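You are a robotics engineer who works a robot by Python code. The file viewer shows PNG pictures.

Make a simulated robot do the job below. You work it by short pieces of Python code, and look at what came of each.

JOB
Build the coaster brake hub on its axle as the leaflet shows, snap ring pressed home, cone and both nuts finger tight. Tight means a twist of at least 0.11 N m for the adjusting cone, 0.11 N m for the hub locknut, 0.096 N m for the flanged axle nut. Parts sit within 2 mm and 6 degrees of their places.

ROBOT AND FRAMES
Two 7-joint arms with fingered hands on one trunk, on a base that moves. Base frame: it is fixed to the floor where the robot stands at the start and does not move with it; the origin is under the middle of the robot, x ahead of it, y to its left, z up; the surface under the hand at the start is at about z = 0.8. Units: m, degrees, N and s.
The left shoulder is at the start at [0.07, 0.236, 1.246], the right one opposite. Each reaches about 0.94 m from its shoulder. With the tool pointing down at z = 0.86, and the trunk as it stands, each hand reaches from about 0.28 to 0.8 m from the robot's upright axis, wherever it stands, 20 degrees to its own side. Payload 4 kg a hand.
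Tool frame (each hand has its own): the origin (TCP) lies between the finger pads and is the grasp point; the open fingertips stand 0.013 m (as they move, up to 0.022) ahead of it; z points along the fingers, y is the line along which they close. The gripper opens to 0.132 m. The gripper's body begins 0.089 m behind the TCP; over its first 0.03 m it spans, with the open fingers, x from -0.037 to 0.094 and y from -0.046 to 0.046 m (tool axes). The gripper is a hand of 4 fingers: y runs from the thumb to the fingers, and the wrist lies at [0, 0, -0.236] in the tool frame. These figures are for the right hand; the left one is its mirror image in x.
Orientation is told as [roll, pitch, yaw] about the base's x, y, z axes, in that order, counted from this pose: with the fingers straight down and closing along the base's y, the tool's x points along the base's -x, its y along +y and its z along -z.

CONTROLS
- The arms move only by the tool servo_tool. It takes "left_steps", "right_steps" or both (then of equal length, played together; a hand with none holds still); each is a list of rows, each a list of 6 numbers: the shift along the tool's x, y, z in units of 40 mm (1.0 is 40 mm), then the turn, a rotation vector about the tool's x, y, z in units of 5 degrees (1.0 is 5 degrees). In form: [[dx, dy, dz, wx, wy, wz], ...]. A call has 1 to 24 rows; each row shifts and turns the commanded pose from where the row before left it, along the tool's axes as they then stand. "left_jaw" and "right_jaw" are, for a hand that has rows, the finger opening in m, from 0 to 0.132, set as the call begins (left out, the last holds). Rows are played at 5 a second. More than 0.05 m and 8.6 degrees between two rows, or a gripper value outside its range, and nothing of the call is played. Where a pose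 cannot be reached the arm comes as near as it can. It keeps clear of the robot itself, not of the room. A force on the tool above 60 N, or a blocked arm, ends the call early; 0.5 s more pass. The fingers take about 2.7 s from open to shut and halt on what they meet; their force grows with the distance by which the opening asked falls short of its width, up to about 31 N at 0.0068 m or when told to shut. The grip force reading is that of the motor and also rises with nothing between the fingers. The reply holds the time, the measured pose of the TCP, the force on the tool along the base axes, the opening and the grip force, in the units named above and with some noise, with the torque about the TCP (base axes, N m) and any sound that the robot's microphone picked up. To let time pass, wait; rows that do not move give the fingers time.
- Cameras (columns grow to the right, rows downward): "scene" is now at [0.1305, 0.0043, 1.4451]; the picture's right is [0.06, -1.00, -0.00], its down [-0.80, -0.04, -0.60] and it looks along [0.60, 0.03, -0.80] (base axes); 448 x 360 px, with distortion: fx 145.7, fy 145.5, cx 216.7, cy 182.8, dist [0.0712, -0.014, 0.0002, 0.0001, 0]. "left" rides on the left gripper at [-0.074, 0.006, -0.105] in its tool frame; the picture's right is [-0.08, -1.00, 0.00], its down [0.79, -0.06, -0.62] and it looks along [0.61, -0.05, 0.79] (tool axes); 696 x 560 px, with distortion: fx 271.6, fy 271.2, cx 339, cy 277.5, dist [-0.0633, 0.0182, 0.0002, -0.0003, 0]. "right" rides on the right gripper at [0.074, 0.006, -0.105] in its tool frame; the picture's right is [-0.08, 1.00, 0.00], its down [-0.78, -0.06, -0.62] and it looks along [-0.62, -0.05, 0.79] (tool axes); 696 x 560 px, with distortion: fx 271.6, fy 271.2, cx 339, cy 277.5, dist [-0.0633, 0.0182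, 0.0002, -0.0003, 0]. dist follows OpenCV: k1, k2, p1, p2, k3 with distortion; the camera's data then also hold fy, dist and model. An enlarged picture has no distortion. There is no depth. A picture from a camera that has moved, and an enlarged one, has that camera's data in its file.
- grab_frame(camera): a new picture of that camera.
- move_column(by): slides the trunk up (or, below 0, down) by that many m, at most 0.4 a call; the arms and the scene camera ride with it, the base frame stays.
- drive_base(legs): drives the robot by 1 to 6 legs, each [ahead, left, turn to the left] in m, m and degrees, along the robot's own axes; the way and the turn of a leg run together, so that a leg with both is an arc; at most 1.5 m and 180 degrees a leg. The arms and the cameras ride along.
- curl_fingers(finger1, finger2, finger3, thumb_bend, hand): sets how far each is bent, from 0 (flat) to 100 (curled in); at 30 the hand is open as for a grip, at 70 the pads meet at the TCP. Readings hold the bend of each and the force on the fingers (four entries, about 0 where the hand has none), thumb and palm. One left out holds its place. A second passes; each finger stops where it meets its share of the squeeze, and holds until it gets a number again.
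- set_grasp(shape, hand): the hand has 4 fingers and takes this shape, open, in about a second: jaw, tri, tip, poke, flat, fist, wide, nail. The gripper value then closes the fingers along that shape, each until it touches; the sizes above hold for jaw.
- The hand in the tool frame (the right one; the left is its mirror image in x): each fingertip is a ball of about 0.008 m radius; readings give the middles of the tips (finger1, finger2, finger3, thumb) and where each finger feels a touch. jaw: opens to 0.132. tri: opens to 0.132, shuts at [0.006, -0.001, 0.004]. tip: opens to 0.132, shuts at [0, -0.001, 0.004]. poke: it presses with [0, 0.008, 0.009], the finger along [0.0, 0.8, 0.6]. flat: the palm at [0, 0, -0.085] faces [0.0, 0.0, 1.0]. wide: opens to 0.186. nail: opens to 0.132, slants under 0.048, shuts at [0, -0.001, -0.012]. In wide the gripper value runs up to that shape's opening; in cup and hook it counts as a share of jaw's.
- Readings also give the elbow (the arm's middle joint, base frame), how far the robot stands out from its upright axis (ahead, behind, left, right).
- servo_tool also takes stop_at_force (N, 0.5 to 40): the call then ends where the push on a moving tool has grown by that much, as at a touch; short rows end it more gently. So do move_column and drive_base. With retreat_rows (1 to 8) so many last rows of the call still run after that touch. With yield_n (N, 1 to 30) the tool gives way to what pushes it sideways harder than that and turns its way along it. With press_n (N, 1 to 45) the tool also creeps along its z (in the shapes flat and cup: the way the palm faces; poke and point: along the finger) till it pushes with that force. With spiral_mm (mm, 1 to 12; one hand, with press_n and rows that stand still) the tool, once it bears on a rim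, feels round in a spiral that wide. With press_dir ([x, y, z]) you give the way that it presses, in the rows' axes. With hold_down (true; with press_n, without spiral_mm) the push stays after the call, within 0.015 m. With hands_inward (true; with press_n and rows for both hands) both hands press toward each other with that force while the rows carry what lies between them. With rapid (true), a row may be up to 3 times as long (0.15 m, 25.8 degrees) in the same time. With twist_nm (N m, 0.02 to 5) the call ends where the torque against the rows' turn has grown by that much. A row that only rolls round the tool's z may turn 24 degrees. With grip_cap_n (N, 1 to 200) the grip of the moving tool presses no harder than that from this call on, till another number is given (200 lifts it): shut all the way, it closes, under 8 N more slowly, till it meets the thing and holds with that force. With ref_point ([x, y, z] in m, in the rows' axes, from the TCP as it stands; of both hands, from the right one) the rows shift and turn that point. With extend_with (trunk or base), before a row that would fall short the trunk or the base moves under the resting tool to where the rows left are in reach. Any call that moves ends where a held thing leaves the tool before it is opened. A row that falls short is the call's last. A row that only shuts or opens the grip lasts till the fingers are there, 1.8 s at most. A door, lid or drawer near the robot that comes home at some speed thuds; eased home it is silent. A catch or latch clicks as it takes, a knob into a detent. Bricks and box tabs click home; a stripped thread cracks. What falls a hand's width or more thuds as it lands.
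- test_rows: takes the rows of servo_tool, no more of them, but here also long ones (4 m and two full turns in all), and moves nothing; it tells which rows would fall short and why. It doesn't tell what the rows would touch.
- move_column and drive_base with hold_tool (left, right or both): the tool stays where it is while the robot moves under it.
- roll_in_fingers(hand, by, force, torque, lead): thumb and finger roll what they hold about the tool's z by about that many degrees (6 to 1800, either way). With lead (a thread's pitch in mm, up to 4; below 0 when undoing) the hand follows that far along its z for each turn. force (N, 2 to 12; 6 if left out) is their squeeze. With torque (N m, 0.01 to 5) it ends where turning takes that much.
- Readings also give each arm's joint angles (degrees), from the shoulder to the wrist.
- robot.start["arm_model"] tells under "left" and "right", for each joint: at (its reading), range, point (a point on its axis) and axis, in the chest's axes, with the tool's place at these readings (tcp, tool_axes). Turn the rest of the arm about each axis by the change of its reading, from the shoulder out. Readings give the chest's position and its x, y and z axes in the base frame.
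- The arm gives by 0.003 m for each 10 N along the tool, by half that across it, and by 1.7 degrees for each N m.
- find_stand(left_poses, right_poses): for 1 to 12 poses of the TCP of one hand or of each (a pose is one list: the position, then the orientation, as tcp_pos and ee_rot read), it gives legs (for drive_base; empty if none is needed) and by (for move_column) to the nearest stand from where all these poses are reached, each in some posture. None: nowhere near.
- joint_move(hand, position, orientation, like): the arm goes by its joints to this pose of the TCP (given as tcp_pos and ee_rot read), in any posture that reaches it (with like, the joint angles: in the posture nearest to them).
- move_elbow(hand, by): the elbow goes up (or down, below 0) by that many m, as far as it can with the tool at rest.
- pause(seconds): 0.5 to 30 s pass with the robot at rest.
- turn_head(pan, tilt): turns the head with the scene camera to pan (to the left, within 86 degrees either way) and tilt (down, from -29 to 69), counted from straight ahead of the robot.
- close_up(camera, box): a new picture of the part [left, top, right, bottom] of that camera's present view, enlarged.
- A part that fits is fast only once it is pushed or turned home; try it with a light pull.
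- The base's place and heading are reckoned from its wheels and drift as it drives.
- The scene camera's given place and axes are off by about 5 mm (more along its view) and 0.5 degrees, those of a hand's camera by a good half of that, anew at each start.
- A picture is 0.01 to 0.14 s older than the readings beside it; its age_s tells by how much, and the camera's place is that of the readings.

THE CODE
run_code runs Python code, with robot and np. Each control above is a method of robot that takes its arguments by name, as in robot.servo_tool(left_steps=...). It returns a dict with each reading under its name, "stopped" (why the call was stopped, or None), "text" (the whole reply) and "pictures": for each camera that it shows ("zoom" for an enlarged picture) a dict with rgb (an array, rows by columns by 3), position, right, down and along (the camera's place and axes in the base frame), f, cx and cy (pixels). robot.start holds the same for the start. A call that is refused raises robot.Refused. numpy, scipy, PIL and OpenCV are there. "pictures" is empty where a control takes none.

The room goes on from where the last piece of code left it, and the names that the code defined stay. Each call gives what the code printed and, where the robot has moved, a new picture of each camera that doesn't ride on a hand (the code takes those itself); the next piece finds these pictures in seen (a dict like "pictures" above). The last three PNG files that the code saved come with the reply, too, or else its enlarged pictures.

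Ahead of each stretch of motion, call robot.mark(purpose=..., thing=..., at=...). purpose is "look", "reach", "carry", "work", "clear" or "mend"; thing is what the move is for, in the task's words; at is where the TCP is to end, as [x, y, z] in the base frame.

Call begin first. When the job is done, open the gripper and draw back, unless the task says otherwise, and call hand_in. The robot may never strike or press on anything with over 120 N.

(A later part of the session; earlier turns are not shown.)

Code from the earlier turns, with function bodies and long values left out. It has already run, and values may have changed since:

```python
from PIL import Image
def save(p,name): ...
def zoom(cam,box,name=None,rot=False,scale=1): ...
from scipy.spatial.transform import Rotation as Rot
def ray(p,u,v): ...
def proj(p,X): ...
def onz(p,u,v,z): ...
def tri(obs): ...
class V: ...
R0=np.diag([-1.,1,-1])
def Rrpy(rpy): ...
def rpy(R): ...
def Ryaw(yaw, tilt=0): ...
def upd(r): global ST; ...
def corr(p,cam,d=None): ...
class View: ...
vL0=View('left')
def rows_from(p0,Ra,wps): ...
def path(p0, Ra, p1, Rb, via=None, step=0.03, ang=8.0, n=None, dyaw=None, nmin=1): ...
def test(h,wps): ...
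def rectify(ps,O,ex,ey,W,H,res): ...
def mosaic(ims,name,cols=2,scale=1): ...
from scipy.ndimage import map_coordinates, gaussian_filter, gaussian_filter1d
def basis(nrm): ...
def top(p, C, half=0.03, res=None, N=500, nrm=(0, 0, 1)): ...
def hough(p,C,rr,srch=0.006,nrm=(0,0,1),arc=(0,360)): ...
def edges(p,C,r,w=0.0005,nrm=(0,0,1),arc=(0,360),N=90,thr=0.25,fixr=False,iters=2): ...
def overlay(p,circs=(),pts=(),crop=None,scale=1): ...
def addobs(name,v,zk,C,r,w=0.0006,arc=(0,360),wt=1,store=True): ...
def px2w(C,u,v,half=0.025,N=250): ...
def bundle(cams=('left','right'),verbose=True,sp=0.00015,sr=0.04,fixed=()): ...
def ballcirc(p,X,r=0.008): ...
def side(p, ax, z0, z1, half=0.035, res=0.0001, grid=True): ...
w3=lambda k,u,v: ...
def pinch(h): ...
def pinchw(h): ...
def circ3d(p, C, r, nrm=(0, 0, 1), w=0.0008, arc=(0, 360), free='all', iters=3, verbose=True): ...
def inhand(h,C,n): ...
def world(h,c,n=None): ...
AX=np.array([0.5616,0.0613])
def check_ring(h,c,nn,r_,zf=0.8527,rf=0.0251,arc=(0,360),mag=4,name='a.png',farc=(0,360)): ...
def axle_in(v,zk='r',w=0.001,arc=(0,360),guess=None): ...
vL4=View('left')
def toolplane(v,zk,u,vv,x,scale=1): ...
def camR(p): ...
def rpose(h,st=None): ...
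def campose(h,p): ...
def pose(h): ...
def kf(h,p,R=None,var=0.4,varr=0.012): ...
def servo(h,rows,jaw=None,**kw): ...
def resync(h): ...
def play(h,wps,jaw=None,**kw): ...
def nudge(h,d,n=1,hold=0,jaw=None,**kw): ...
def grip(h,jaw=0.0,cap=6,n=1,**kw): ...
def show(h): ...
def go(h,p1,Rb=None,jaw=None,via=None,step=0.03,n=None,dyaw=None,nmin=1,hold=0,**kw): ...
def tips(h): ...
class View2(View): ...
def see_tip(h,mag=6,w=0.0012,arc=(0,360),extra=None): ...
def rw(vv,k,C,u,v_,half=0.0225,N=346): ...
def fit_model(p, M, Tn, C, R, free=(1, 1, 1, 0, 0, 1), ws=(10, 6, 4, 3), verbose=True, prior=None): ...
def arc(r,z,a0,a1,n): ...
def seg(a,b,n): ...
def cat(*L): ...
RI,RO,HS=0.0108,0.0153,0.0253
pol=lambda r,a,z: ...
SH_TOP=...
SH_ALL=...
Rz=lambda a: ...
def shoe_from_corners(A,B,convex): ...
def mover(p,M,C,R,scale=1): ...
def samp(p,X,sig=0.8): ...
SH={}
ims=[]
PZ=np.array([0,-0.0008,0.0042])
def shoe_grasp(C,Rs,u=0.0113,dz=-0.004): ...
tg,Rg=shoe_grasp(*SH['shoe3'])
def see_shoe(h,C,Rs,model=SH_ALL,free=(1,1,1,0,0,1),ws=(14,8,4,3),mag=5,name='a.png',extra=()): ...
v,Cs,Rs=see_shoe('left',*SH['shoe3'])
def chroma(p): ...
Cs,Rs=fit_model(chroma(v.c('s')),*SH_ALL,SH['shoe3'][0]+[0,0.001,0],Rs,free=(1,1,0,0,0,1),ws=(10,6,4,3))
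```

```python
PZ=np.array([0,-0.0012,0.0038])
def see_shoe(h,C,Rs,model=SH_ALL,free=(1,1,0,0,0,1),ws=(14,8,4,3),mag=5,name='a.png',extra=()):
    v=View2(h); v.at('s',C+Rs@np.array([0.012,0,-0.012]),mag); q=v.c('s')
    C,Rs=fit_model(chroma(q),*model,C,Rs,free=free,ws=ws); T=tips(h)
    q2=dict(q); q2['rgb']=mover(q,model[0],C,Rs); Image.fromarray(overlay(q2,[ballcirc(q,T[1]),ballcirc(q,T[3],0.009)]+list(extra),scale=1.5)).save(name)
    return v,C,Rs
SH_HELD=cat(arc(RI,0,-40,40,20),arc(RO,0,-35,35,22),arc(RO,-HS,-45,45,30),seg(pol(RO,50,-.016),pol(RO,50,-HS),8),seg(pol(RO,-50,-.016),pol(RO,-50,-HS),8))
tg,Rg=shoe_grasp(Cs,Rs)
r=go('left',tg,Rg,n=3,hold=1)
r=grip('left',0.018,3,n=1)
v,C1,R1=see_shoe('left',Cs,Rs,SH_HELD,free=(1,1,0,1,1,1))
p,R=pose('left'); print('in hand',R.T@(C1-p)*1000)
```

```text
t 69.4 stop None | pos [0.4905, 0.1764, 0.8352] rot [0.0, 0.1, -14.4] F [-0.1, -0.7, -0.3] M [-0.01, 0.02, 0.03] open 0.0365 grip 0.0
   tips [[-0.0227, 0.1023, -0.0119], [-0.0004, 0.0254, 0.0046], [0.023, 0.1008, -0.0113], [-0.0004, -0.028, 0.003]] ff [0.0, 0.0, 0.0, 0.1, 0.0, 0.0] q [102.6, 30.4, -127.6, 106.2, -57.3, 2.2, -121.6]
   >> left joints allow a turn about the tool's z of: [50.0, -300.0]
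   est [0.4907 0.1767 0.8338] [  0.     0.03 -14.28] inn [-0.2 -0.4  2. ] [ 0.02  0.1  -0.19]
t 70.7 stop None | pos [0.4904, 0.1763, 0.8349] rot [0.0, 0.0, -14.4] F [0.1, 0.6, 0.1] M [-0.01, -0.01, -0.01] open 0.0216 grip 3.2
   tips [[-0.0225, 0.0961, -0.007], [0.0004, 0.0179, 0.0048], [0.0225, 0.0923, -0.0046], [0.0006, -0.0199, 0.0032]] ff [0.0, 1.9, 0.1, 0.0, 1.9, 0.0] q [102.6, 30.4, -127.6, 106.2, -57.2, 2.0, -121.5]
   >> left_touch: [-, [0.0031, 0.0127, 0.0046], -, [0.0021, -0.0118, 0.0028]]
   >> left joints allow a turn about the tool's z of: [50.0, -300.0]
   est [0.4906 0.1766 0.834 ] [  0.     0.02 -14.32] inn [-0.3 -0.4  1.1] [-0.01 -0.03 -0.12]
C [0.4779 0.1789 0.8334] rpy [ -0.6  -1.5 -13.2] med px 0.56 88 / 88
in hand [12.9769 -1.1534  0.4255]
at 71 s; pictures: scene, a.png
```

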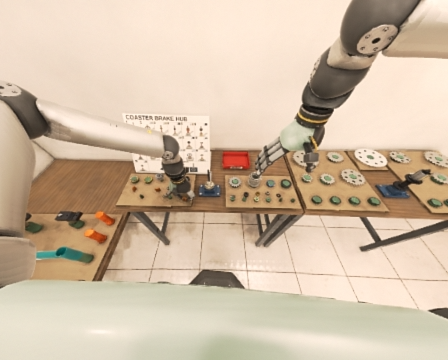

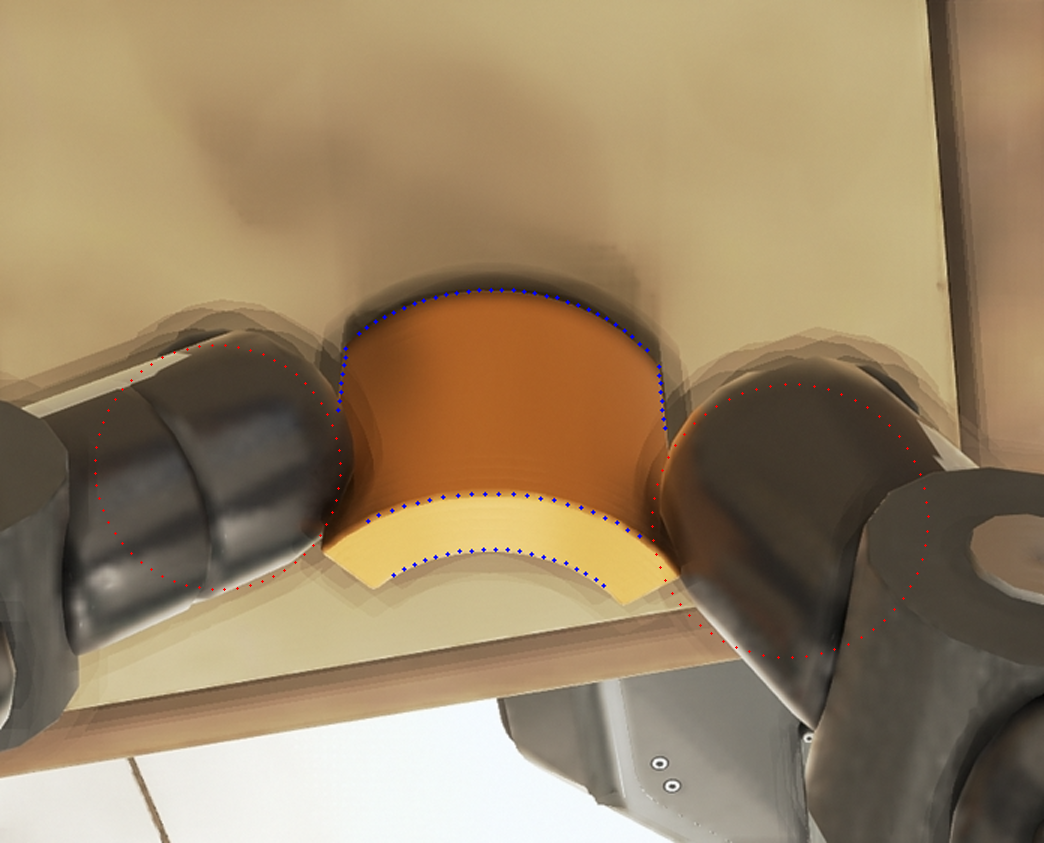

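```python
robot.mark(purpose='carry',thing='first brake shoe',at=[0.572,0.069,0.893])
def held(h,C,Rs):
    p,R=pose(h); return R.T@(C-p),R.T@Rs
def unheld(h,c,rs):
    p,R=pose(h); return p+R@c,R@rs
c,rs=held('left',C1,R1)
p,R=pose('left')
r=play('left',[(p+[0,0,z],R) for z in (0.004,0.012,0.028,0.05)]); show('left')
v,C1,R1=see_shoe('left',*unheld('left',c,rs),SH_HELD,free=(1,1,1,1,1,1))
c,rs=held('left',C1,R1); print(c*1000)
```

```text
t 72.1 stop None | pos [0.489, 0.1762, 0.8835] rot [0.0, 0.0, -14.4] F [0.5, -0.1, 0.1] M [0.01, 0.0, -0.03] open 0.0216 grip 3.1
   tips [[-0.0232, 0.0912, -0.0043], [0.0004, 0.0179, 0.0048], [0.0229, 0.0953, -0.0065], [0.0006, -0.0199, 0.0032]] ff [0.1, 2.0, 0.1, 0.1, 1.9, 0.1] q [108.1, 32.3, -125.0, 109.8, -61.4, 6.1, -119.9]
   >> left_touch: [-, [0.003, 0.0124, 0.005], -, [0.0016, -0.0118, 0.0033]]
   >> left joints allow a turn about the tool's z of: [60.0, -290.0]
   est [0.4903 0.1767 0.8837] [  0.     0.01 -14.34] inn [-1.7 -0.6 -0.3] [-0.   -0.01 -0.09]
C [0.4777 0.1792 0.8837] rpy [ -1.6  -0.8 -14.1] med px 0.06 88 / 88
[12.9753 -0.8239  0.1125]
at 72 s; pictures: scene, a.png
```

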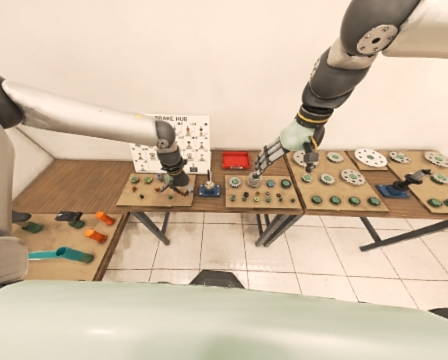

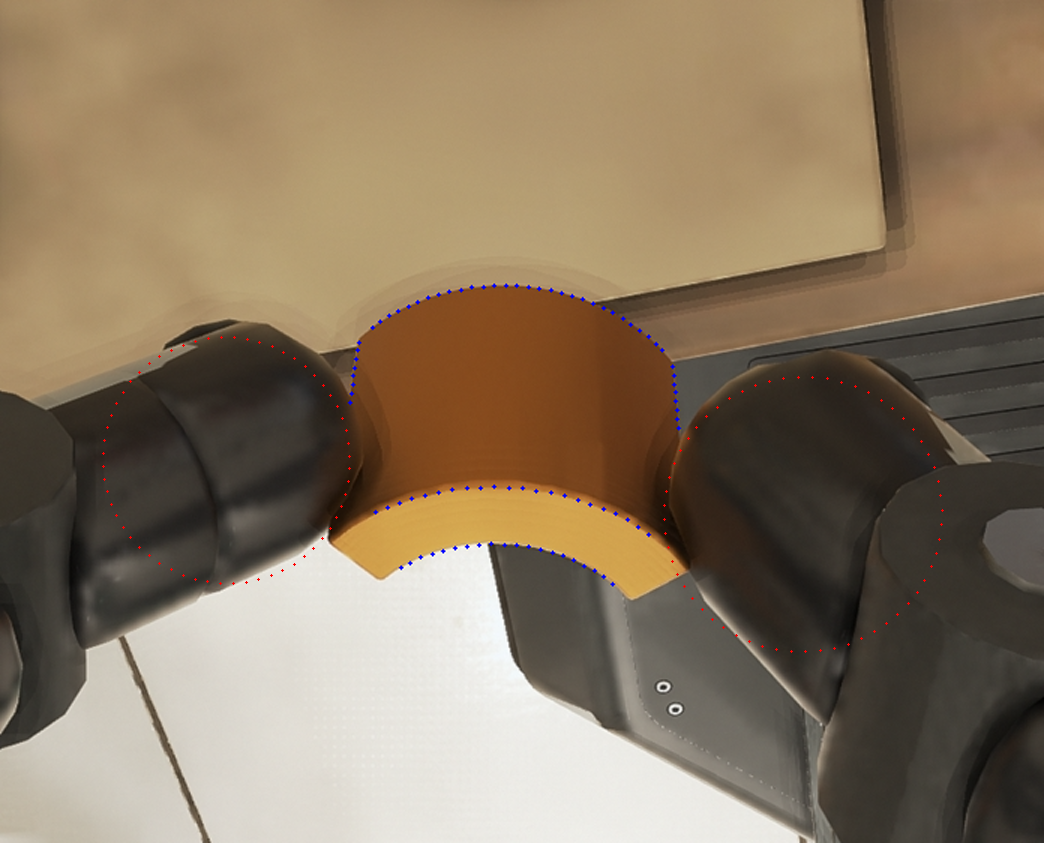

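```python
ZS=0.867
def shoe_pose(ang,out=0.0,up=0.0,ax=None):
    ax=AX if ax is None else ax
    Rt=Rz(ang); Ct=np.r_[ax,ZS+HS+up]+Rt@np.array([out,0,0]); Rt_=Rt@rs.T
    return Ct-Rt_@c,Rt_
rs=rs@Rot.from_euler('y',0.8,degrees=True).as_matrix()  # model bias seen on the standing shoe
tg,Rg=shoe_pose(32,out=0.004,up=0.012); print(tg,rpy(Rg))
r=go('left',tg,Rg,via=[[0.55,0.175,0.908],[0.605,0.13,0.908],[0.603,0.088,0.906]],n=11,hold=1)
def lugs(ax,angs=(92,212,332)):
    P=[]
    for a in angs:
        for s_ in (-1,1):
            P+= [np.r_[ax,0.875]+Rz(a)@np.array([r_,s_*0.0012,0]) for r_ in np.linspace(0.01,0.0135,5)]
            P+= [np.r_[ax,z]+Rz(a)@np.array([0.0135,s_*0.0012,0]) for z in np.linspace(0.867,0.875,6)]
    return np.array(P)
def hubview(h,mag=4,name='a.png',ax=None):
    v=View2(h); v.at('h',np.r_[AX,0.872],mag); return v
def hubover(v,ax,name='a.png',extra=()):
    q=dict(v.c('h')); q['rgb']=mover(q,lugs(ax),np.zeros(3),np.eye(3))
    Image.fromarray(overlay(q,[(np.r_[ax,0.854],0.025),(np.r_[ax,0.8615],0.02095),(np.r_[ax,0.867],0.013)]+list(extra),scale=1.8)).save(name)
v=hubview('left'); hubover(v,AX)
```

```text
[0.5756 0.0709 0.9044] [ 1.5939  0.0558 31.7561]
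t 73.4 stop stopped in row 5 (left hand): the held thing left the tool; the commanded pose is now the measured one | pos [0.5347, 0.1737, 0.9017] rot [0.2, 0.5, -1.4] F [0.7, -0.1, 0.3] M [0.0, -0.02, 0.01] open 0.0181 grip 0.0
   tips [[-0.023, 0.1021, -0.0122], [0.0006, 0.0166, 0.0046], [0.023, 0.1003, -0.0098], [-0.0002, -0.0178, 0.0032]] ff [0.0, 0.1, 0.0, 0.0, 0.0, 0.0] q [107.5, 29.1, -122.5, 99.6, -64.6, 11.4, -112.9]
   >> left joints allow a turn about the tool's z of: [70.0, -290.0]
   >> stopped in row 5 (left hand): the held thing left the tool; the commanded pose is now the measured one
   est [0.5349 0.1733 0.9017] [ 0.22  0.5  -1.03] inn [-40.9 102.8  -2.7] [ -1.48   0.06 -33.15]
at 73 s; pictures: scene, a.png
```

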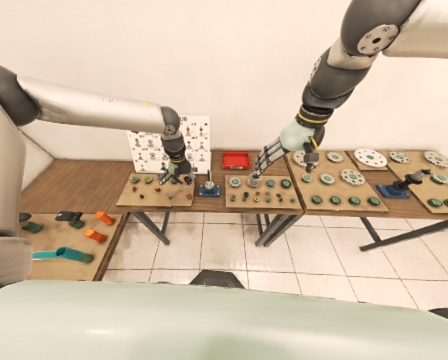

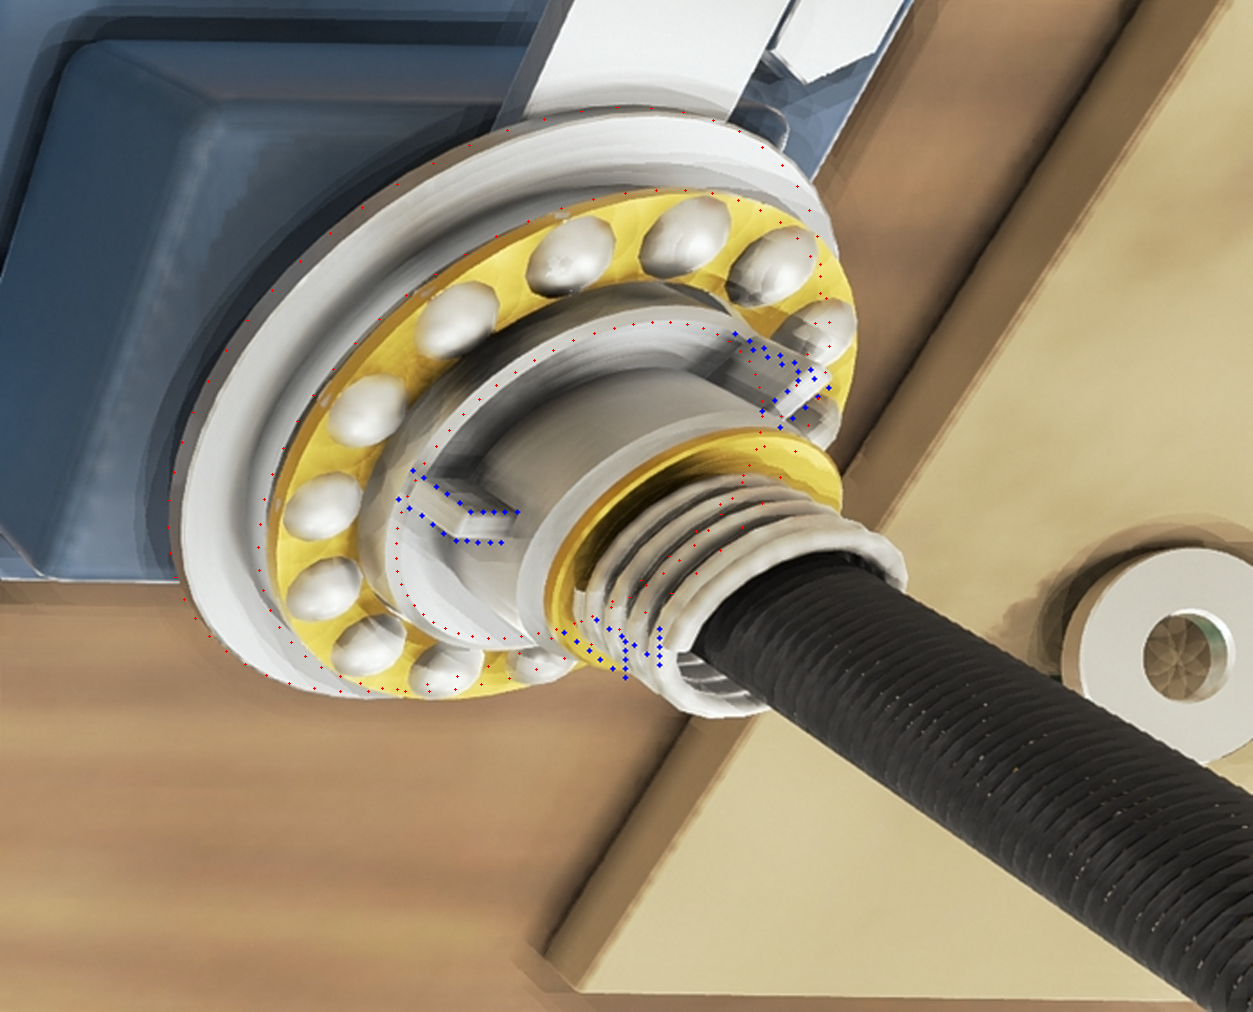

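```python
print(r['text'][-600:])
save(v.full,'a.png'); s=V('scene',[140,160,215,220],'b.png',False,2)
```

```text
0235, 0.0741, 0.005], [0.0005, -0.0754, 0.0042]]
right_joint angles: [131.9, 39.1, -108.4, 118.0, -83.3, 32.2, 75.6]
right_elbow: [0.289, -0.433, 1.4361]
left joints allow a turn about the tool's z of: [70.0, -290.0]
trunk travel left (down, up): [-0.73, 0.21]
robot x, y, heading: [0.0005, 0.001, 0.1]
stands out: [0.636, 0.288, 0.463, 0.505]
chest position: [0.0041, 0.0004, 1.2508]
chest axes: [[1.0, -0.0001, -0.0031], [0.0001, 1.0, -0.0005], [0.0031, 0.0005, 1.0]]
head pan, tilt: [3.2, 53.1]
stopped in row 5 (left hand): the held thing left the tool; the commanded pose is now the measured one
at 73 s; pictures: a.png, b.png
```

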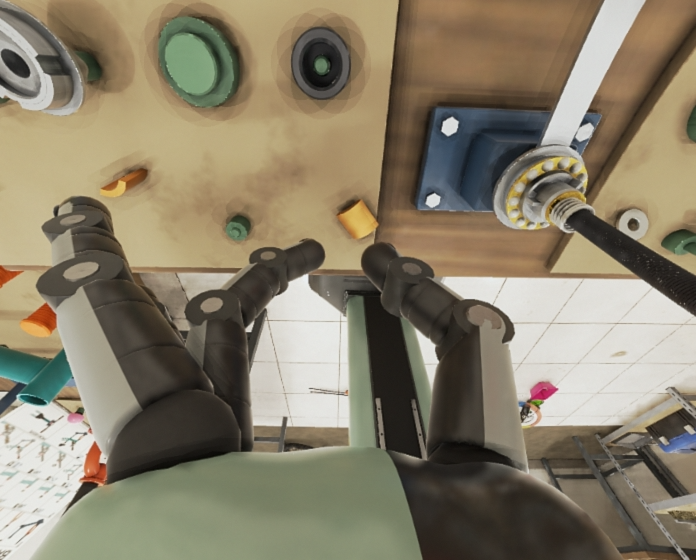

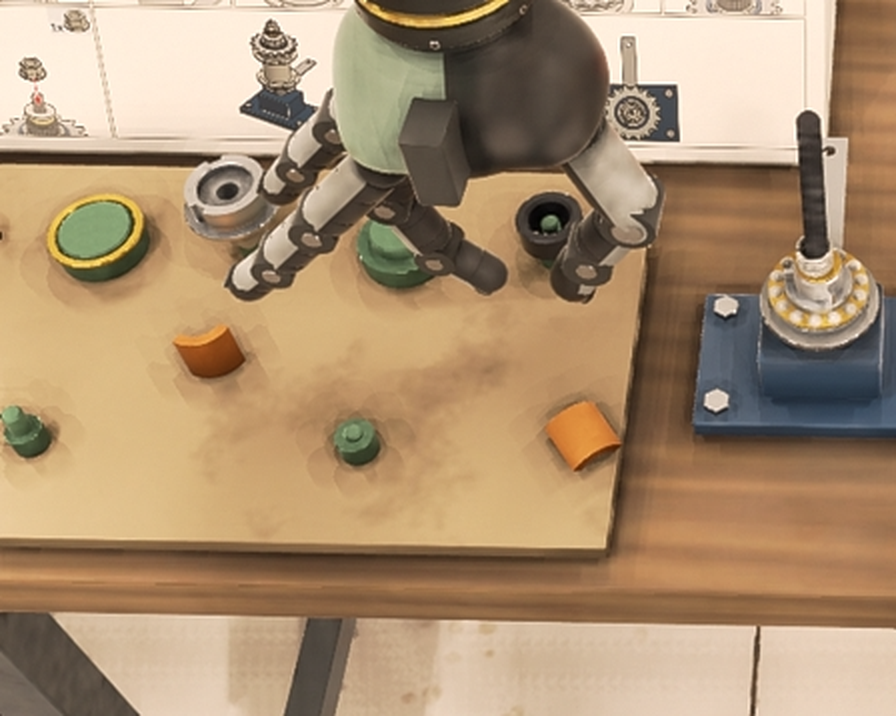

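```python
vF=v; vF.at('ly',[0.503,0.155,0.812],6)
resync('left')
tg,Rg=shoe_grasp(*SH['shoe1'],u=0.0097)
robot.mark(purpose='reach',thing='first brake shoe',at=list(map(float,tg)))
r=go('left',tg+[0,0,0.022],Rg,via=[[0.53,0.40,0.90]],jaw=0.034,n=12,hold=1)
v,Cs,Rs=see_shoe('left',*SH['shoe1'],ws=(24,14,8,4,3))
save(vF.z['ly'],'b.png')
```

```text
t 76.5 stop None | pos [0.5391, 0.4439, 0.8533] rot [-0.3, 0.0, 81.3] F [0.2, -0.1, 0.1] M [-0.01, 0.01, -0.01] open 0.0344 grip 0.1
   tips [[-0.023, 0.1021, -0.0122], [0.0006, 0.0249, 0.0051], [0.0233, 0.1007, -0.0097], [0.0, -0.0266, 0.0039]] ff [0.0, 0.0, 0.1, 0.0, 0.1, 0.0] q [101.2, 57.0, -124.0, 85.0, -65.5, 7.9, -70.7]
   >> left joints allow a turn about the tool's z of: [110.0, -250.0]
   est [0.539  0.4439 0.8537] [-0.25  0.   81.39] inn [ 2.9 -0.2 -1.9] [-0.04 -0.3  -0.53]
C [0.5367 0.4327 0.8334] rpy [ 0.   0.  82.5] med px 0.76 106 / 106
at 76 s; pictures: scene, a.png, b.png
```

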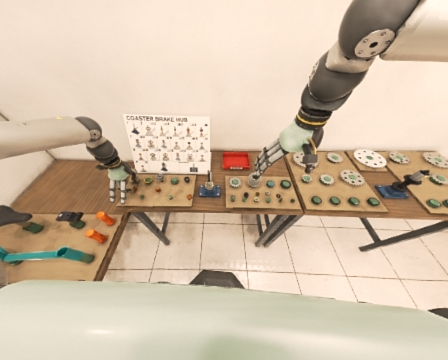

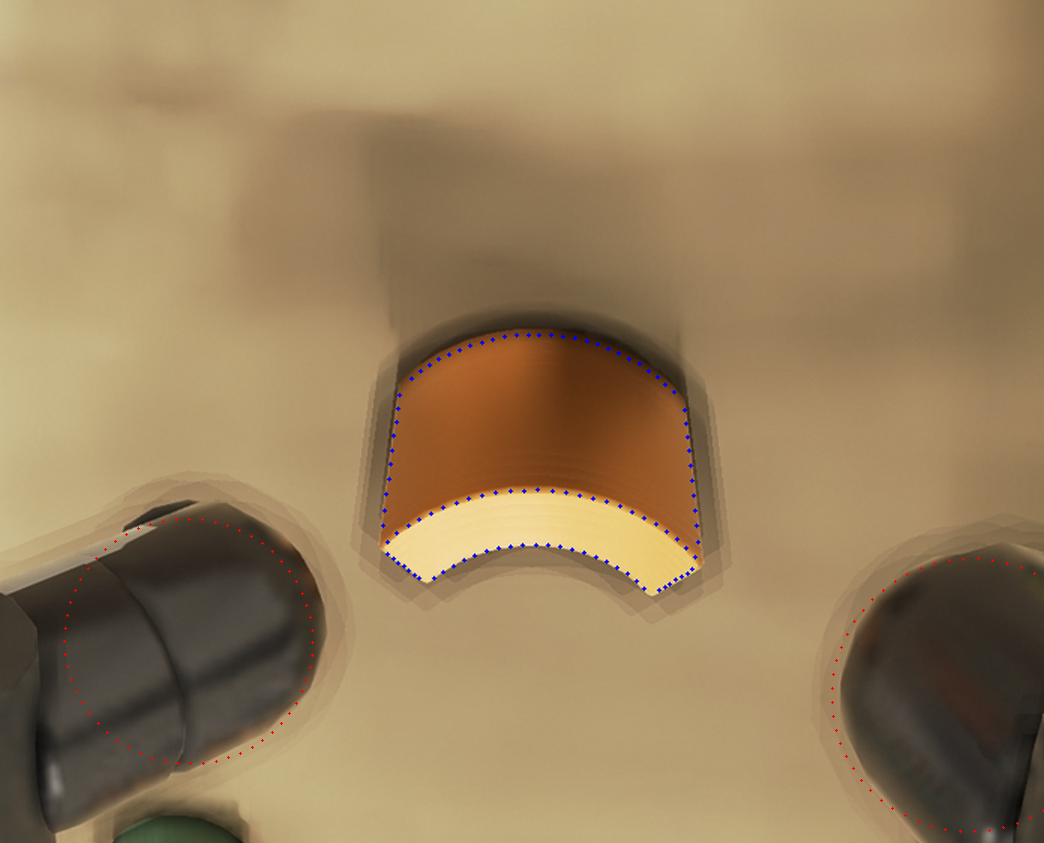

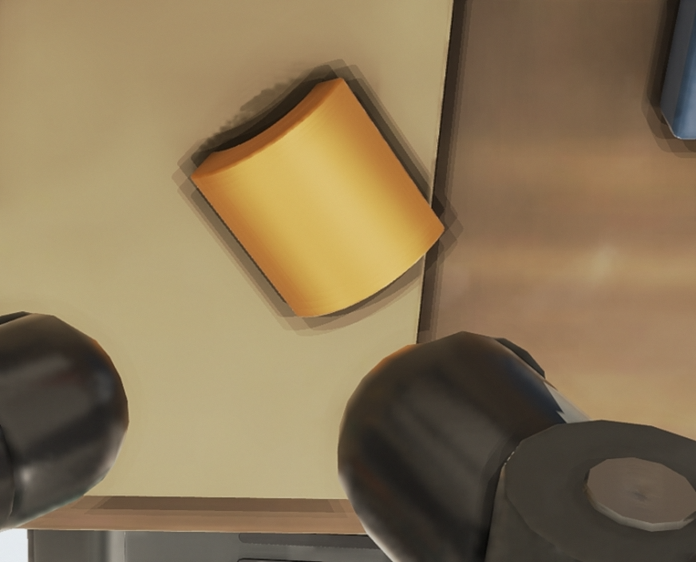

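```python
HS=0.0259; ZSH=0.8338
SH_ALL=cat(SH_TOP,arc(RO,-HS,-45,45,26),seg(pol(RO,50,-.002),pol(RO,50,-HS),10),seg(pol(RO,-50,-.002),pol(RO,-50,-HS),10))
SH_HELD=cat(arc(RI,0,-40,40,20),arc(RO,0,-35,35,22),arc(RO,-HS,-45,45,30),seg(pol(RO,50,-.016),pol(RO,50,-HS),8),seg(pol(RO,-50,-.016),pol(RO,-50,-HS),8))
Cs[2]=ZSH; Cs,Rs=fit_model(chroma(v.c('s')),*SH_ALL,Cs,Rs,free=(1,1,0,0,0,1),ws=(8,4,3))
tg,Rg=shoe_grasp(Cs,Rs,u=0.0095)
r=go('left',tg,Rg,n=3,hold=1)
v,C1,R1=see_shoe('left',Cs,Rs); print('in tool',held('left',C1,R1)[0]*1000)
C2,R2=fit_model(chroma(v.c('s')),*SH_ALL,C1,R1,free=(1,1,1,0,0,1),ws=(4,3)); print('in tool',held('left',C2,R2)[0]*1000)
```

```text
C [0.5368 0.433  0.8338] rpy [ 0.   0.  82.7] med px 0.9 106 / 106
t 77.5 stop None | pos [0.5368, 0.443, 0.8325] rot [0.1, 0.1, 82.9] F [1.2, 1.0, 0.0] M [0.0, 0.0, 0.0] open 0.0344 grip 0.1
   tips [[-0.023, 0.1021, -0.0122], [0.0006, 0.0249, 0.0051], [0.0233, 0.1007, -0.0097], [0.0, -0.0266, 0.0039]] ff [0.0, 0.0, 0.1, 0.0, 0.0, 0.1] q [99.0, 56.7, -123.5, 84.5, -64.5, 7.4, -69.2]
   >> left joints allow a turn about the tool's z of: [110.0, -250.0]
   est [0.5368 0.4427 0.8332] [ 0.04  0.04 82.75] inn [-0.   0.5 -1.1] [-0.09  0.11  0.24]
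C [0.5368 0.4336 0.8338] rpy [ 0.   0.  82.3] med px 0.85 106 / 106
in tool [ 9.1597 -1.2556 -0.5218]
C [0.5368 0.4343 0.8349] rpy [ 0.   0.  82.1] med px 0.61 106 / 106
in tool [ 8.4131 -1.2237 -1.6417]
at 78 s; pictures: scene, a.png
```

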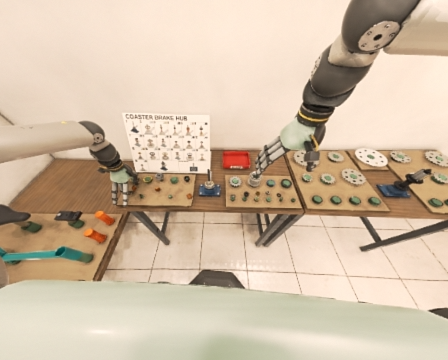

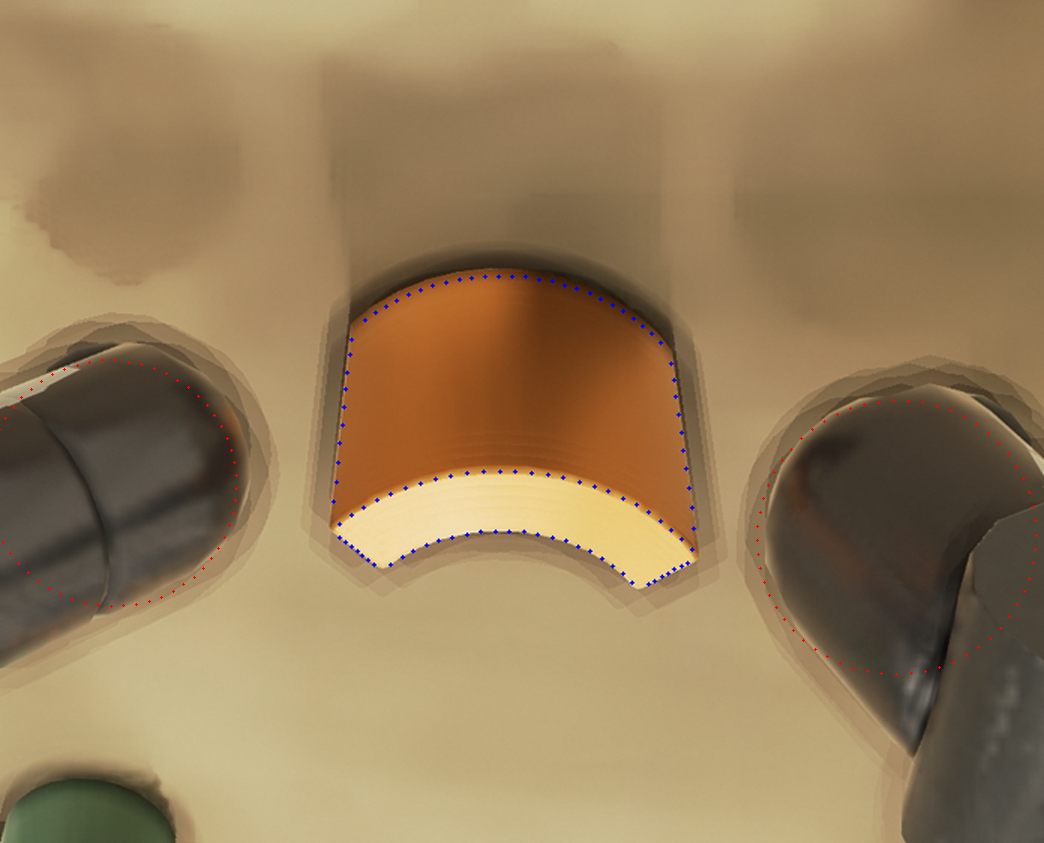

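```python
r=servo('left',[[-0.0007/0.04,0,0,0,0,0],np.zeros(6)])
r=grip('left',0.018,4,n=1)
v,C1,R1=see_shoe('left',C1,R1,SH_HELD,free=(1,1,1,1,1,1)); c,rs=held('left',C1,R1); print('in hand',c*1000)
```

```text
t 79.4 stop None | pos [0.5362, 0.4434, 0.8336] rot [0.1, 0.3, 82.8] F [-0.9, -0.2, -0.2] M [0.02, 0.01, 0.0] open 0.0221 grip 3.7
   tips [[-0.0232, 0.0944, -0.0054], [-0.0006, 0.0177, 0.0054], [0.0228, 0.0938, -0.0049], [0.0001, -0.0201, 0.0038]] ff [0.0, 2.6, 0.0, 0.0, 2.7, 0.1] q [99.1, 56.8, -123.5, 84.4, -64.6, 7.5, -69.3]
   >> left_touch: [-, [-0.0011, 0.0115, 0.0048], -, [0.0, -0.0125, 0.0032]]
   >> left joints allow a turn about the tool's z of: [110.0, -250.0]
   est [0.5366 0.4435 0.8333] [ 0.09  0.12 82.8 ] inn [-0.4 -0.1  0.3] [-0.18  0.04 -0.  ]
C [0.5363 0.4347 0.8357] rpy [-0.8  1.4 79.2] med px 0.48 88 / 88
in hand [ 8.8629 -0.8328 -2.2548]
at 79 s; pictures: scene, a.png
```

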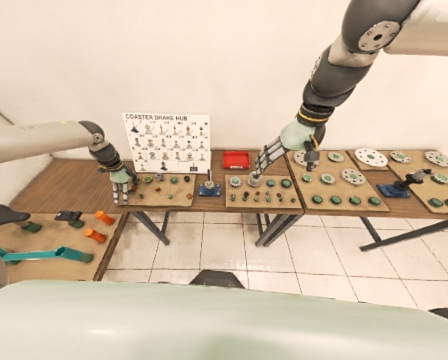

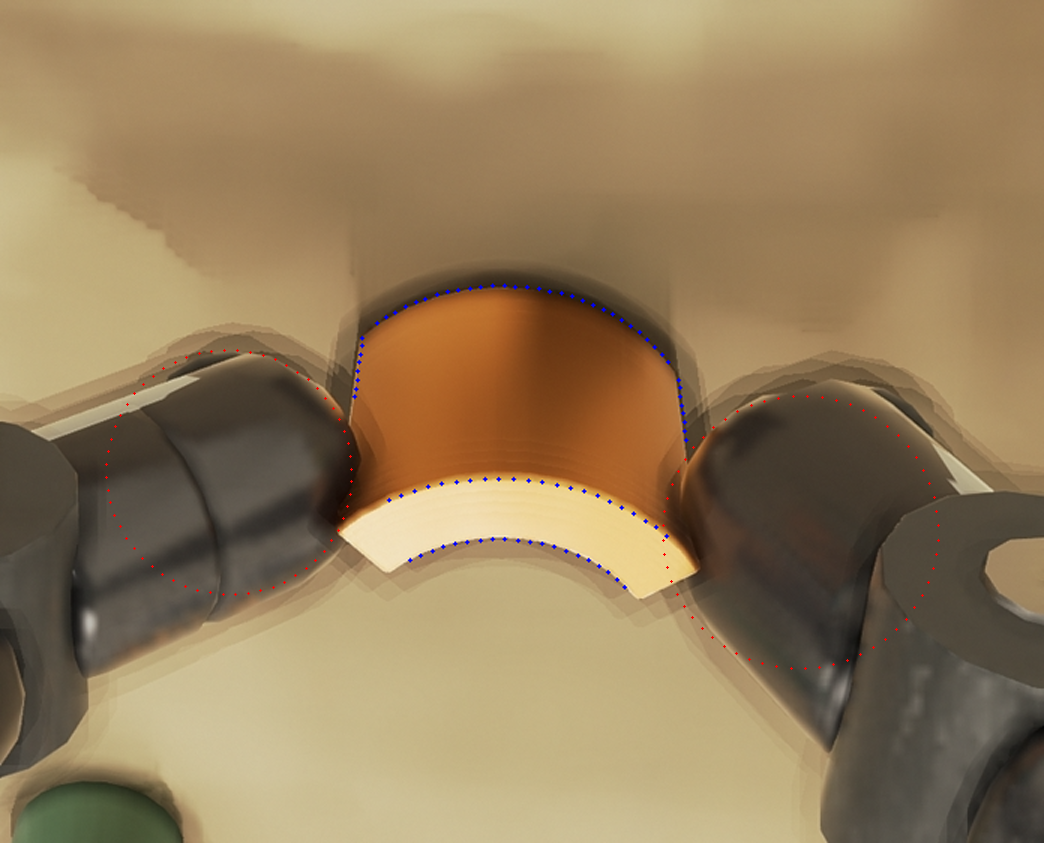

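```python
robot.mark(purpose='carry',thing='first brake shoe',at=[0.570,0.067,0.893])
SH_HELD=cat(SH_TOP,arc(RO,-HS,-45,45,30),seg(pol(RO,50,-.016),pol(RO,50,-HS),8),seg(pol(RO,-50,-.016),pol(RO,-50,-HS),8))
C1,R1=fit_model(chroma(v.c('s')),*SH_HELD,C1,Rz(82.3),free=(1,1,1,1,1,1),ws=(8,5,3)); c0,rs0=held('left',C1,R1); print(c0*1000,Rot.from_matrix(R0.T@rs0).as_euler('xyz',degrees=True))
p,R=pose('left')
r=play('left',[(p+[0,0,z],R) for z in (0.003,0.009,0.02,0.034)]); show('left')
v,C1,R1=see_shoe('left',*unheld('left',c0,rs0),SH_HELD,free=(1,1,1,1,1,1),ws=(8,5,3))
c,rs=held('left',C1,R1); print(c*1000,Rot.from_matrix(R0.T@rs).as_euler('xyz',degrees=True))
```

```text
C [0.5363 0.4336 0.834 ] rpy [-0.7  0.9 80.4] med px 0.4 106 / 106
[ 9.9768 -0.9779 -0.4811] [-0.7844  0.7573 -2.4455]
t 80.7 stop None | pos [0.5368, 0.4438, 0.8667] rot [-0.1, 0.2, 82.9] F [0.2, 0.6, -0.6] M [0.01, 0.0, -0.02] open 0.0221 grip 4.1
   tips [[-0.0226, 0.0883, -0.001], [-0.0006, 0.0177, 0.0054], [0.0232, 0.0883, -0.002], [0.0001, -0.0201, 0.0038]] ff [0.0, 3.0, 0.0, 0.0, 3.0, 0.0] q [102.9, 58.1, -122.2, 86.4, -69.0, 8.1, -69.3]
   >> left_touch: [-, [-0.0014, 0.0113, 0.005], -, [-0.0006, -0.0118, 0.0029]]
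   >> left joints allow a turn about the tool's z of: [110.0, -240.0]
   est [0.5367 0.4437 0.8673] [ 0.04  0.16 82.86] inn [ 0.2  0.2 -0.8] [-0.08 -0.21  0.07]
C [0.5363 0.434  0.8683] rpy [-0.9  2.2 80.4] med px 0.28 100 / 106
[ 9.5    -0.8467 -0.9946] [-0.9522  2.0156 -2.419 ]
at 81 s; pictures: scene, a.png
```

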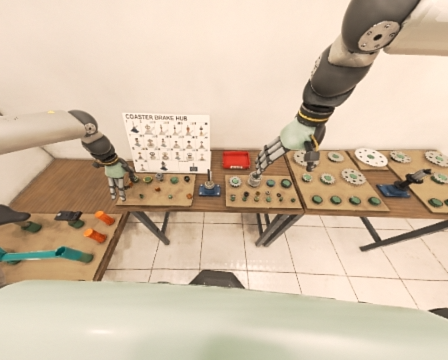

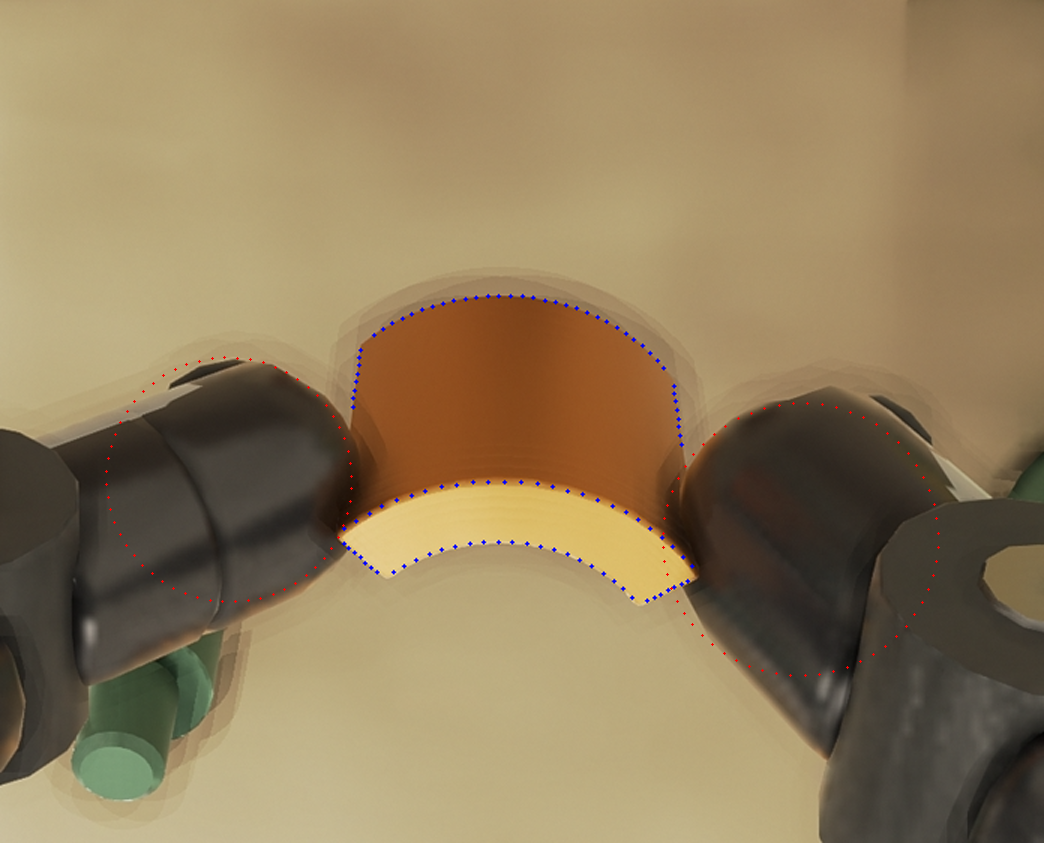

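```python
BIAS=Rot.from_euler('y',-0.8,degrees=True).as_matrix()
rs=rs@BIAS
tg,Rg=shoe_pose(32,out=0.004,up=0.012); print(tg,rpy(Rg))
r=go('left',tg,Rg,via=[[0.535,0.39,0.90],[0.55,0.21,0.906],[0.60,0.13,0.906],[0.598,0.087,0.905]],n=17,hold=1)
v=View2('left'); v.at('h',np.r_[AX,0.875],4); v.z['s']=v.z['h']
C1,R1=fit_model(chroma(v.c('h')),*SH_HELD,*unheld('left',c,rs),free=(1,1,1,1,1,1),ws=(8,5,3))
c,rs=held('left',C1,R1); print(c*1000,Rot.from_matrix(R0.T@rs).as_euler('xyz',degrees=True))
hubover(v,AX)
```

```text
[0.5724 0.0695 0.9041] [ 0.9001 -1.2544 34.3857]
t 85.1 stop None | pos [0.5722, 0.0677, 0.9017] rot [1.1, -1.2, 34.5] F [0.1, 0.3, 0.0] M [0.0, 0.01, 0.02] open 0.0221 grip 3.9
   tips [[-0.0226, 0.0883, -0.001], [-0.0006, 0.0177, 0.0054], [0.0232, 0.0883, -0.002], [0.0001, -0.0201, 0.0038]] ff [0.0, 2.8, 0.0, 0.0, 2.9, 0.0] q [102.0, 12.8, -114.5, 83.4, -70.9, 13.0, -75.3]
   >> left_touch: [-, [-0.0013, 0.0105, 0.0046], -, [0.0003, -0.0126, 0.0031]]
   >> left joints allow a turn about the tool's z of: [110.0, -250.0]
   est [0.5722 0.0681 0.9022] [ 1.06 -1.21 34.48] inn [-0.2 -1.8 -2.4] [0.13 0.16 0.12]
C [0.5651 0.0627 0.9045] rpy [ 0.3  1.4 30.8] med px 0.53 106 / 106
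[ 8.7896 -0.7431 -1.7336] [-0.9043  2.4911 -3.665 ]
at 85 s; pictures: scene, a.png
```

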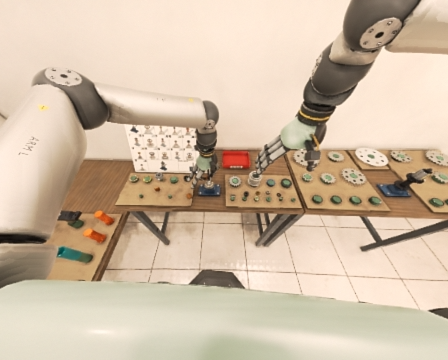

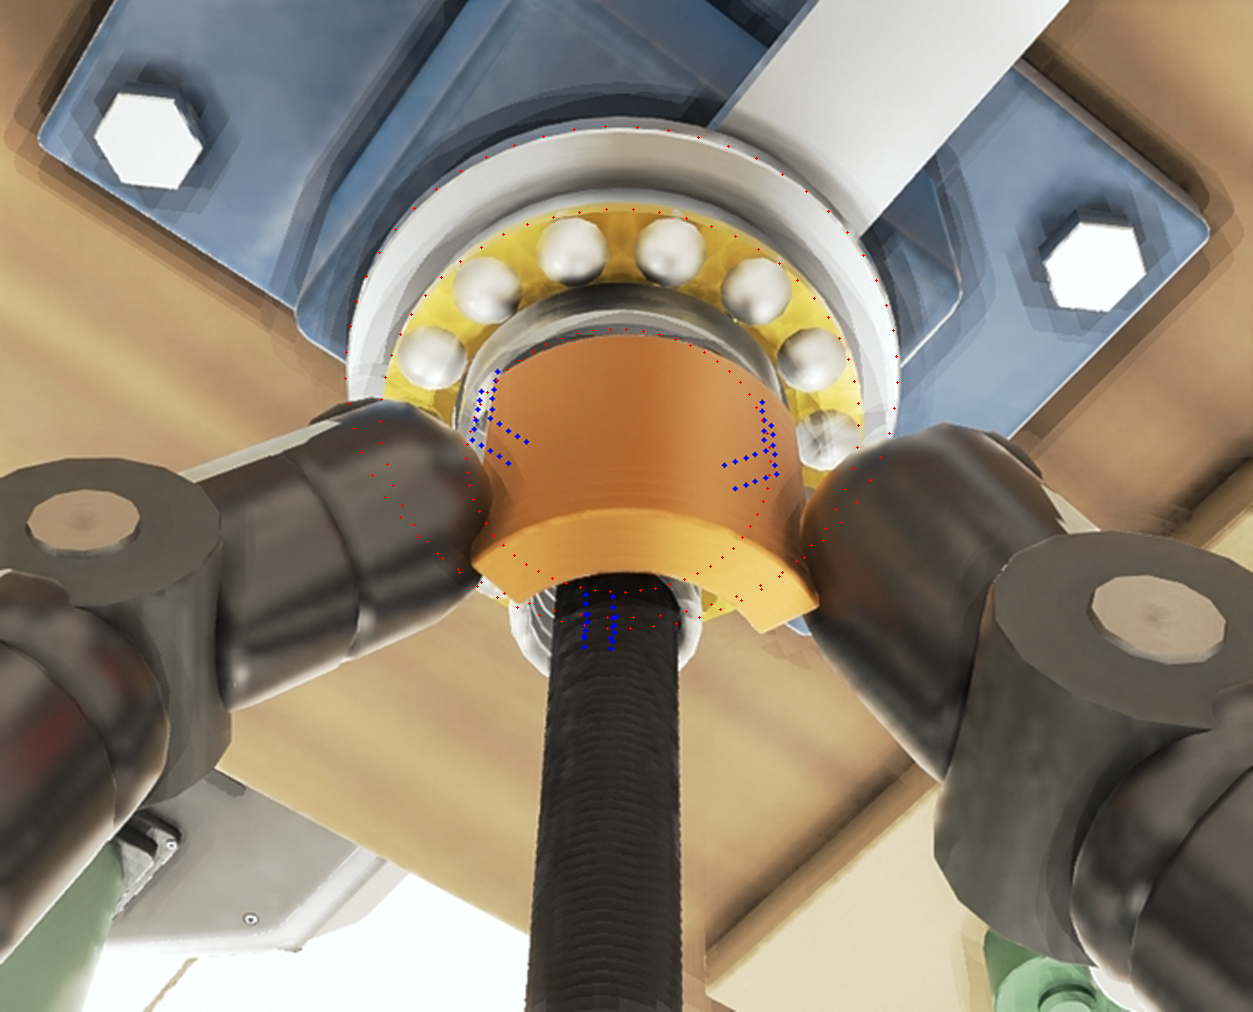

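```python
def hub_loc(v,ang,span=75,zk='h'):
    q=v.c(zk); M=cat(arc(0.025,0.854-0.854,ang-span,ang+span,40),arc(0.02095,0.8617-0.854,ang-span*0.8,ang+span*0.8,30))
    C,_=fit_model(q,*M,np.r_[AX,0.854],np.eye(3),free=(1,1,0,0,0,0),ws=(6,4,3)); return C[:2]
ax=hub_loc(v,34)
c=np.array([0.0094,-0.00075,-0.00105]); rs=rs@BIAS
tg,Rg=shoe_pose(32,out=0.0,up=0.003,ax=ax); tg2,_=shoe_pose(32,out=0.0003,up=0.0125,ax=ax); print(tg,rpy(Rg))
r=play('left',[(tg2,Rg),((tg+tg2)/2,Rg),(tg,Rg),(tg,Rg)],stop_at_force=2); show('left')
v=View2('left'); v.at('h',np.r_[AX,0.872],4); ax=hub_loc(v,34)
C1,R1=fit_model(chroma(v.c('h')),*SH_HELD,*unheld('left',c,rs),free=(1,1,1,1,1,1),ws=(8,5,3))
c_,rs_=held('left',C1,R1); print(c_*1000,Rot.from_matrix(R0.T@rs_).as_euler('xyz',degrees=True), 'by c:',unheld('left',c,rs)[0])
hubover(v,ax)
```

```text
C [0.5617 0.0611 0.854 ] rpy [0. 0. 0.] med px 0.27 68 / 70
[0.5689 0.0672 0.8951] [ 0.7946 -1.7452 35.627 ]
t 86.2 stop None | pos [0.5678, 0.0681, 0.8952] rot [0.8, -2.0, 35.5] F [-0.3, 0.0, -0.4] M [0.04, -0.01, 0.03] open 0.0221 grip 3.9
   tips [[-0.0226, 0.0883, -0.001], [-0.0006, 0.0177, 0.0054], [0.0232, 0.0883, -0.002], [0.0001, -0.0201, 0.0038]] ff [0.0, 2.9, 0.1, 0.0, 3.0, 0.1] q [101.3, 13.1, -114.4, 84.8, -70.4, 11.1, -73.1]
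   >> left_touch: [-, [-0.0008, 0.0116, 0.0056], -, [0.0002, -0.0118, 0.0031]]
   >> left joints allow a turn about the tool's z of: [110.0, -250.0]
   est [0.5685 0.0675 0.8952] [ 0.8  -1.84 35.58] inn [-1.1  0.9  0.1] [ 0.15 -0.2  -0.13]
C [0.5619 0.0607 0.854 ] rpy [0. 0. 0.] med px 0.43 70 / 70
C [0.5615 0.0613 0.8961] rpy [ 0.  -0.3 32.4] med px 0.48 106 / 106
[ 9.2516 -0.8617 -1.0591] [-0.8463  1.4457 -3.1556] by c: [0.5613 0.0613 0.8961]
at 86 s; pictures: scene, a.png
```

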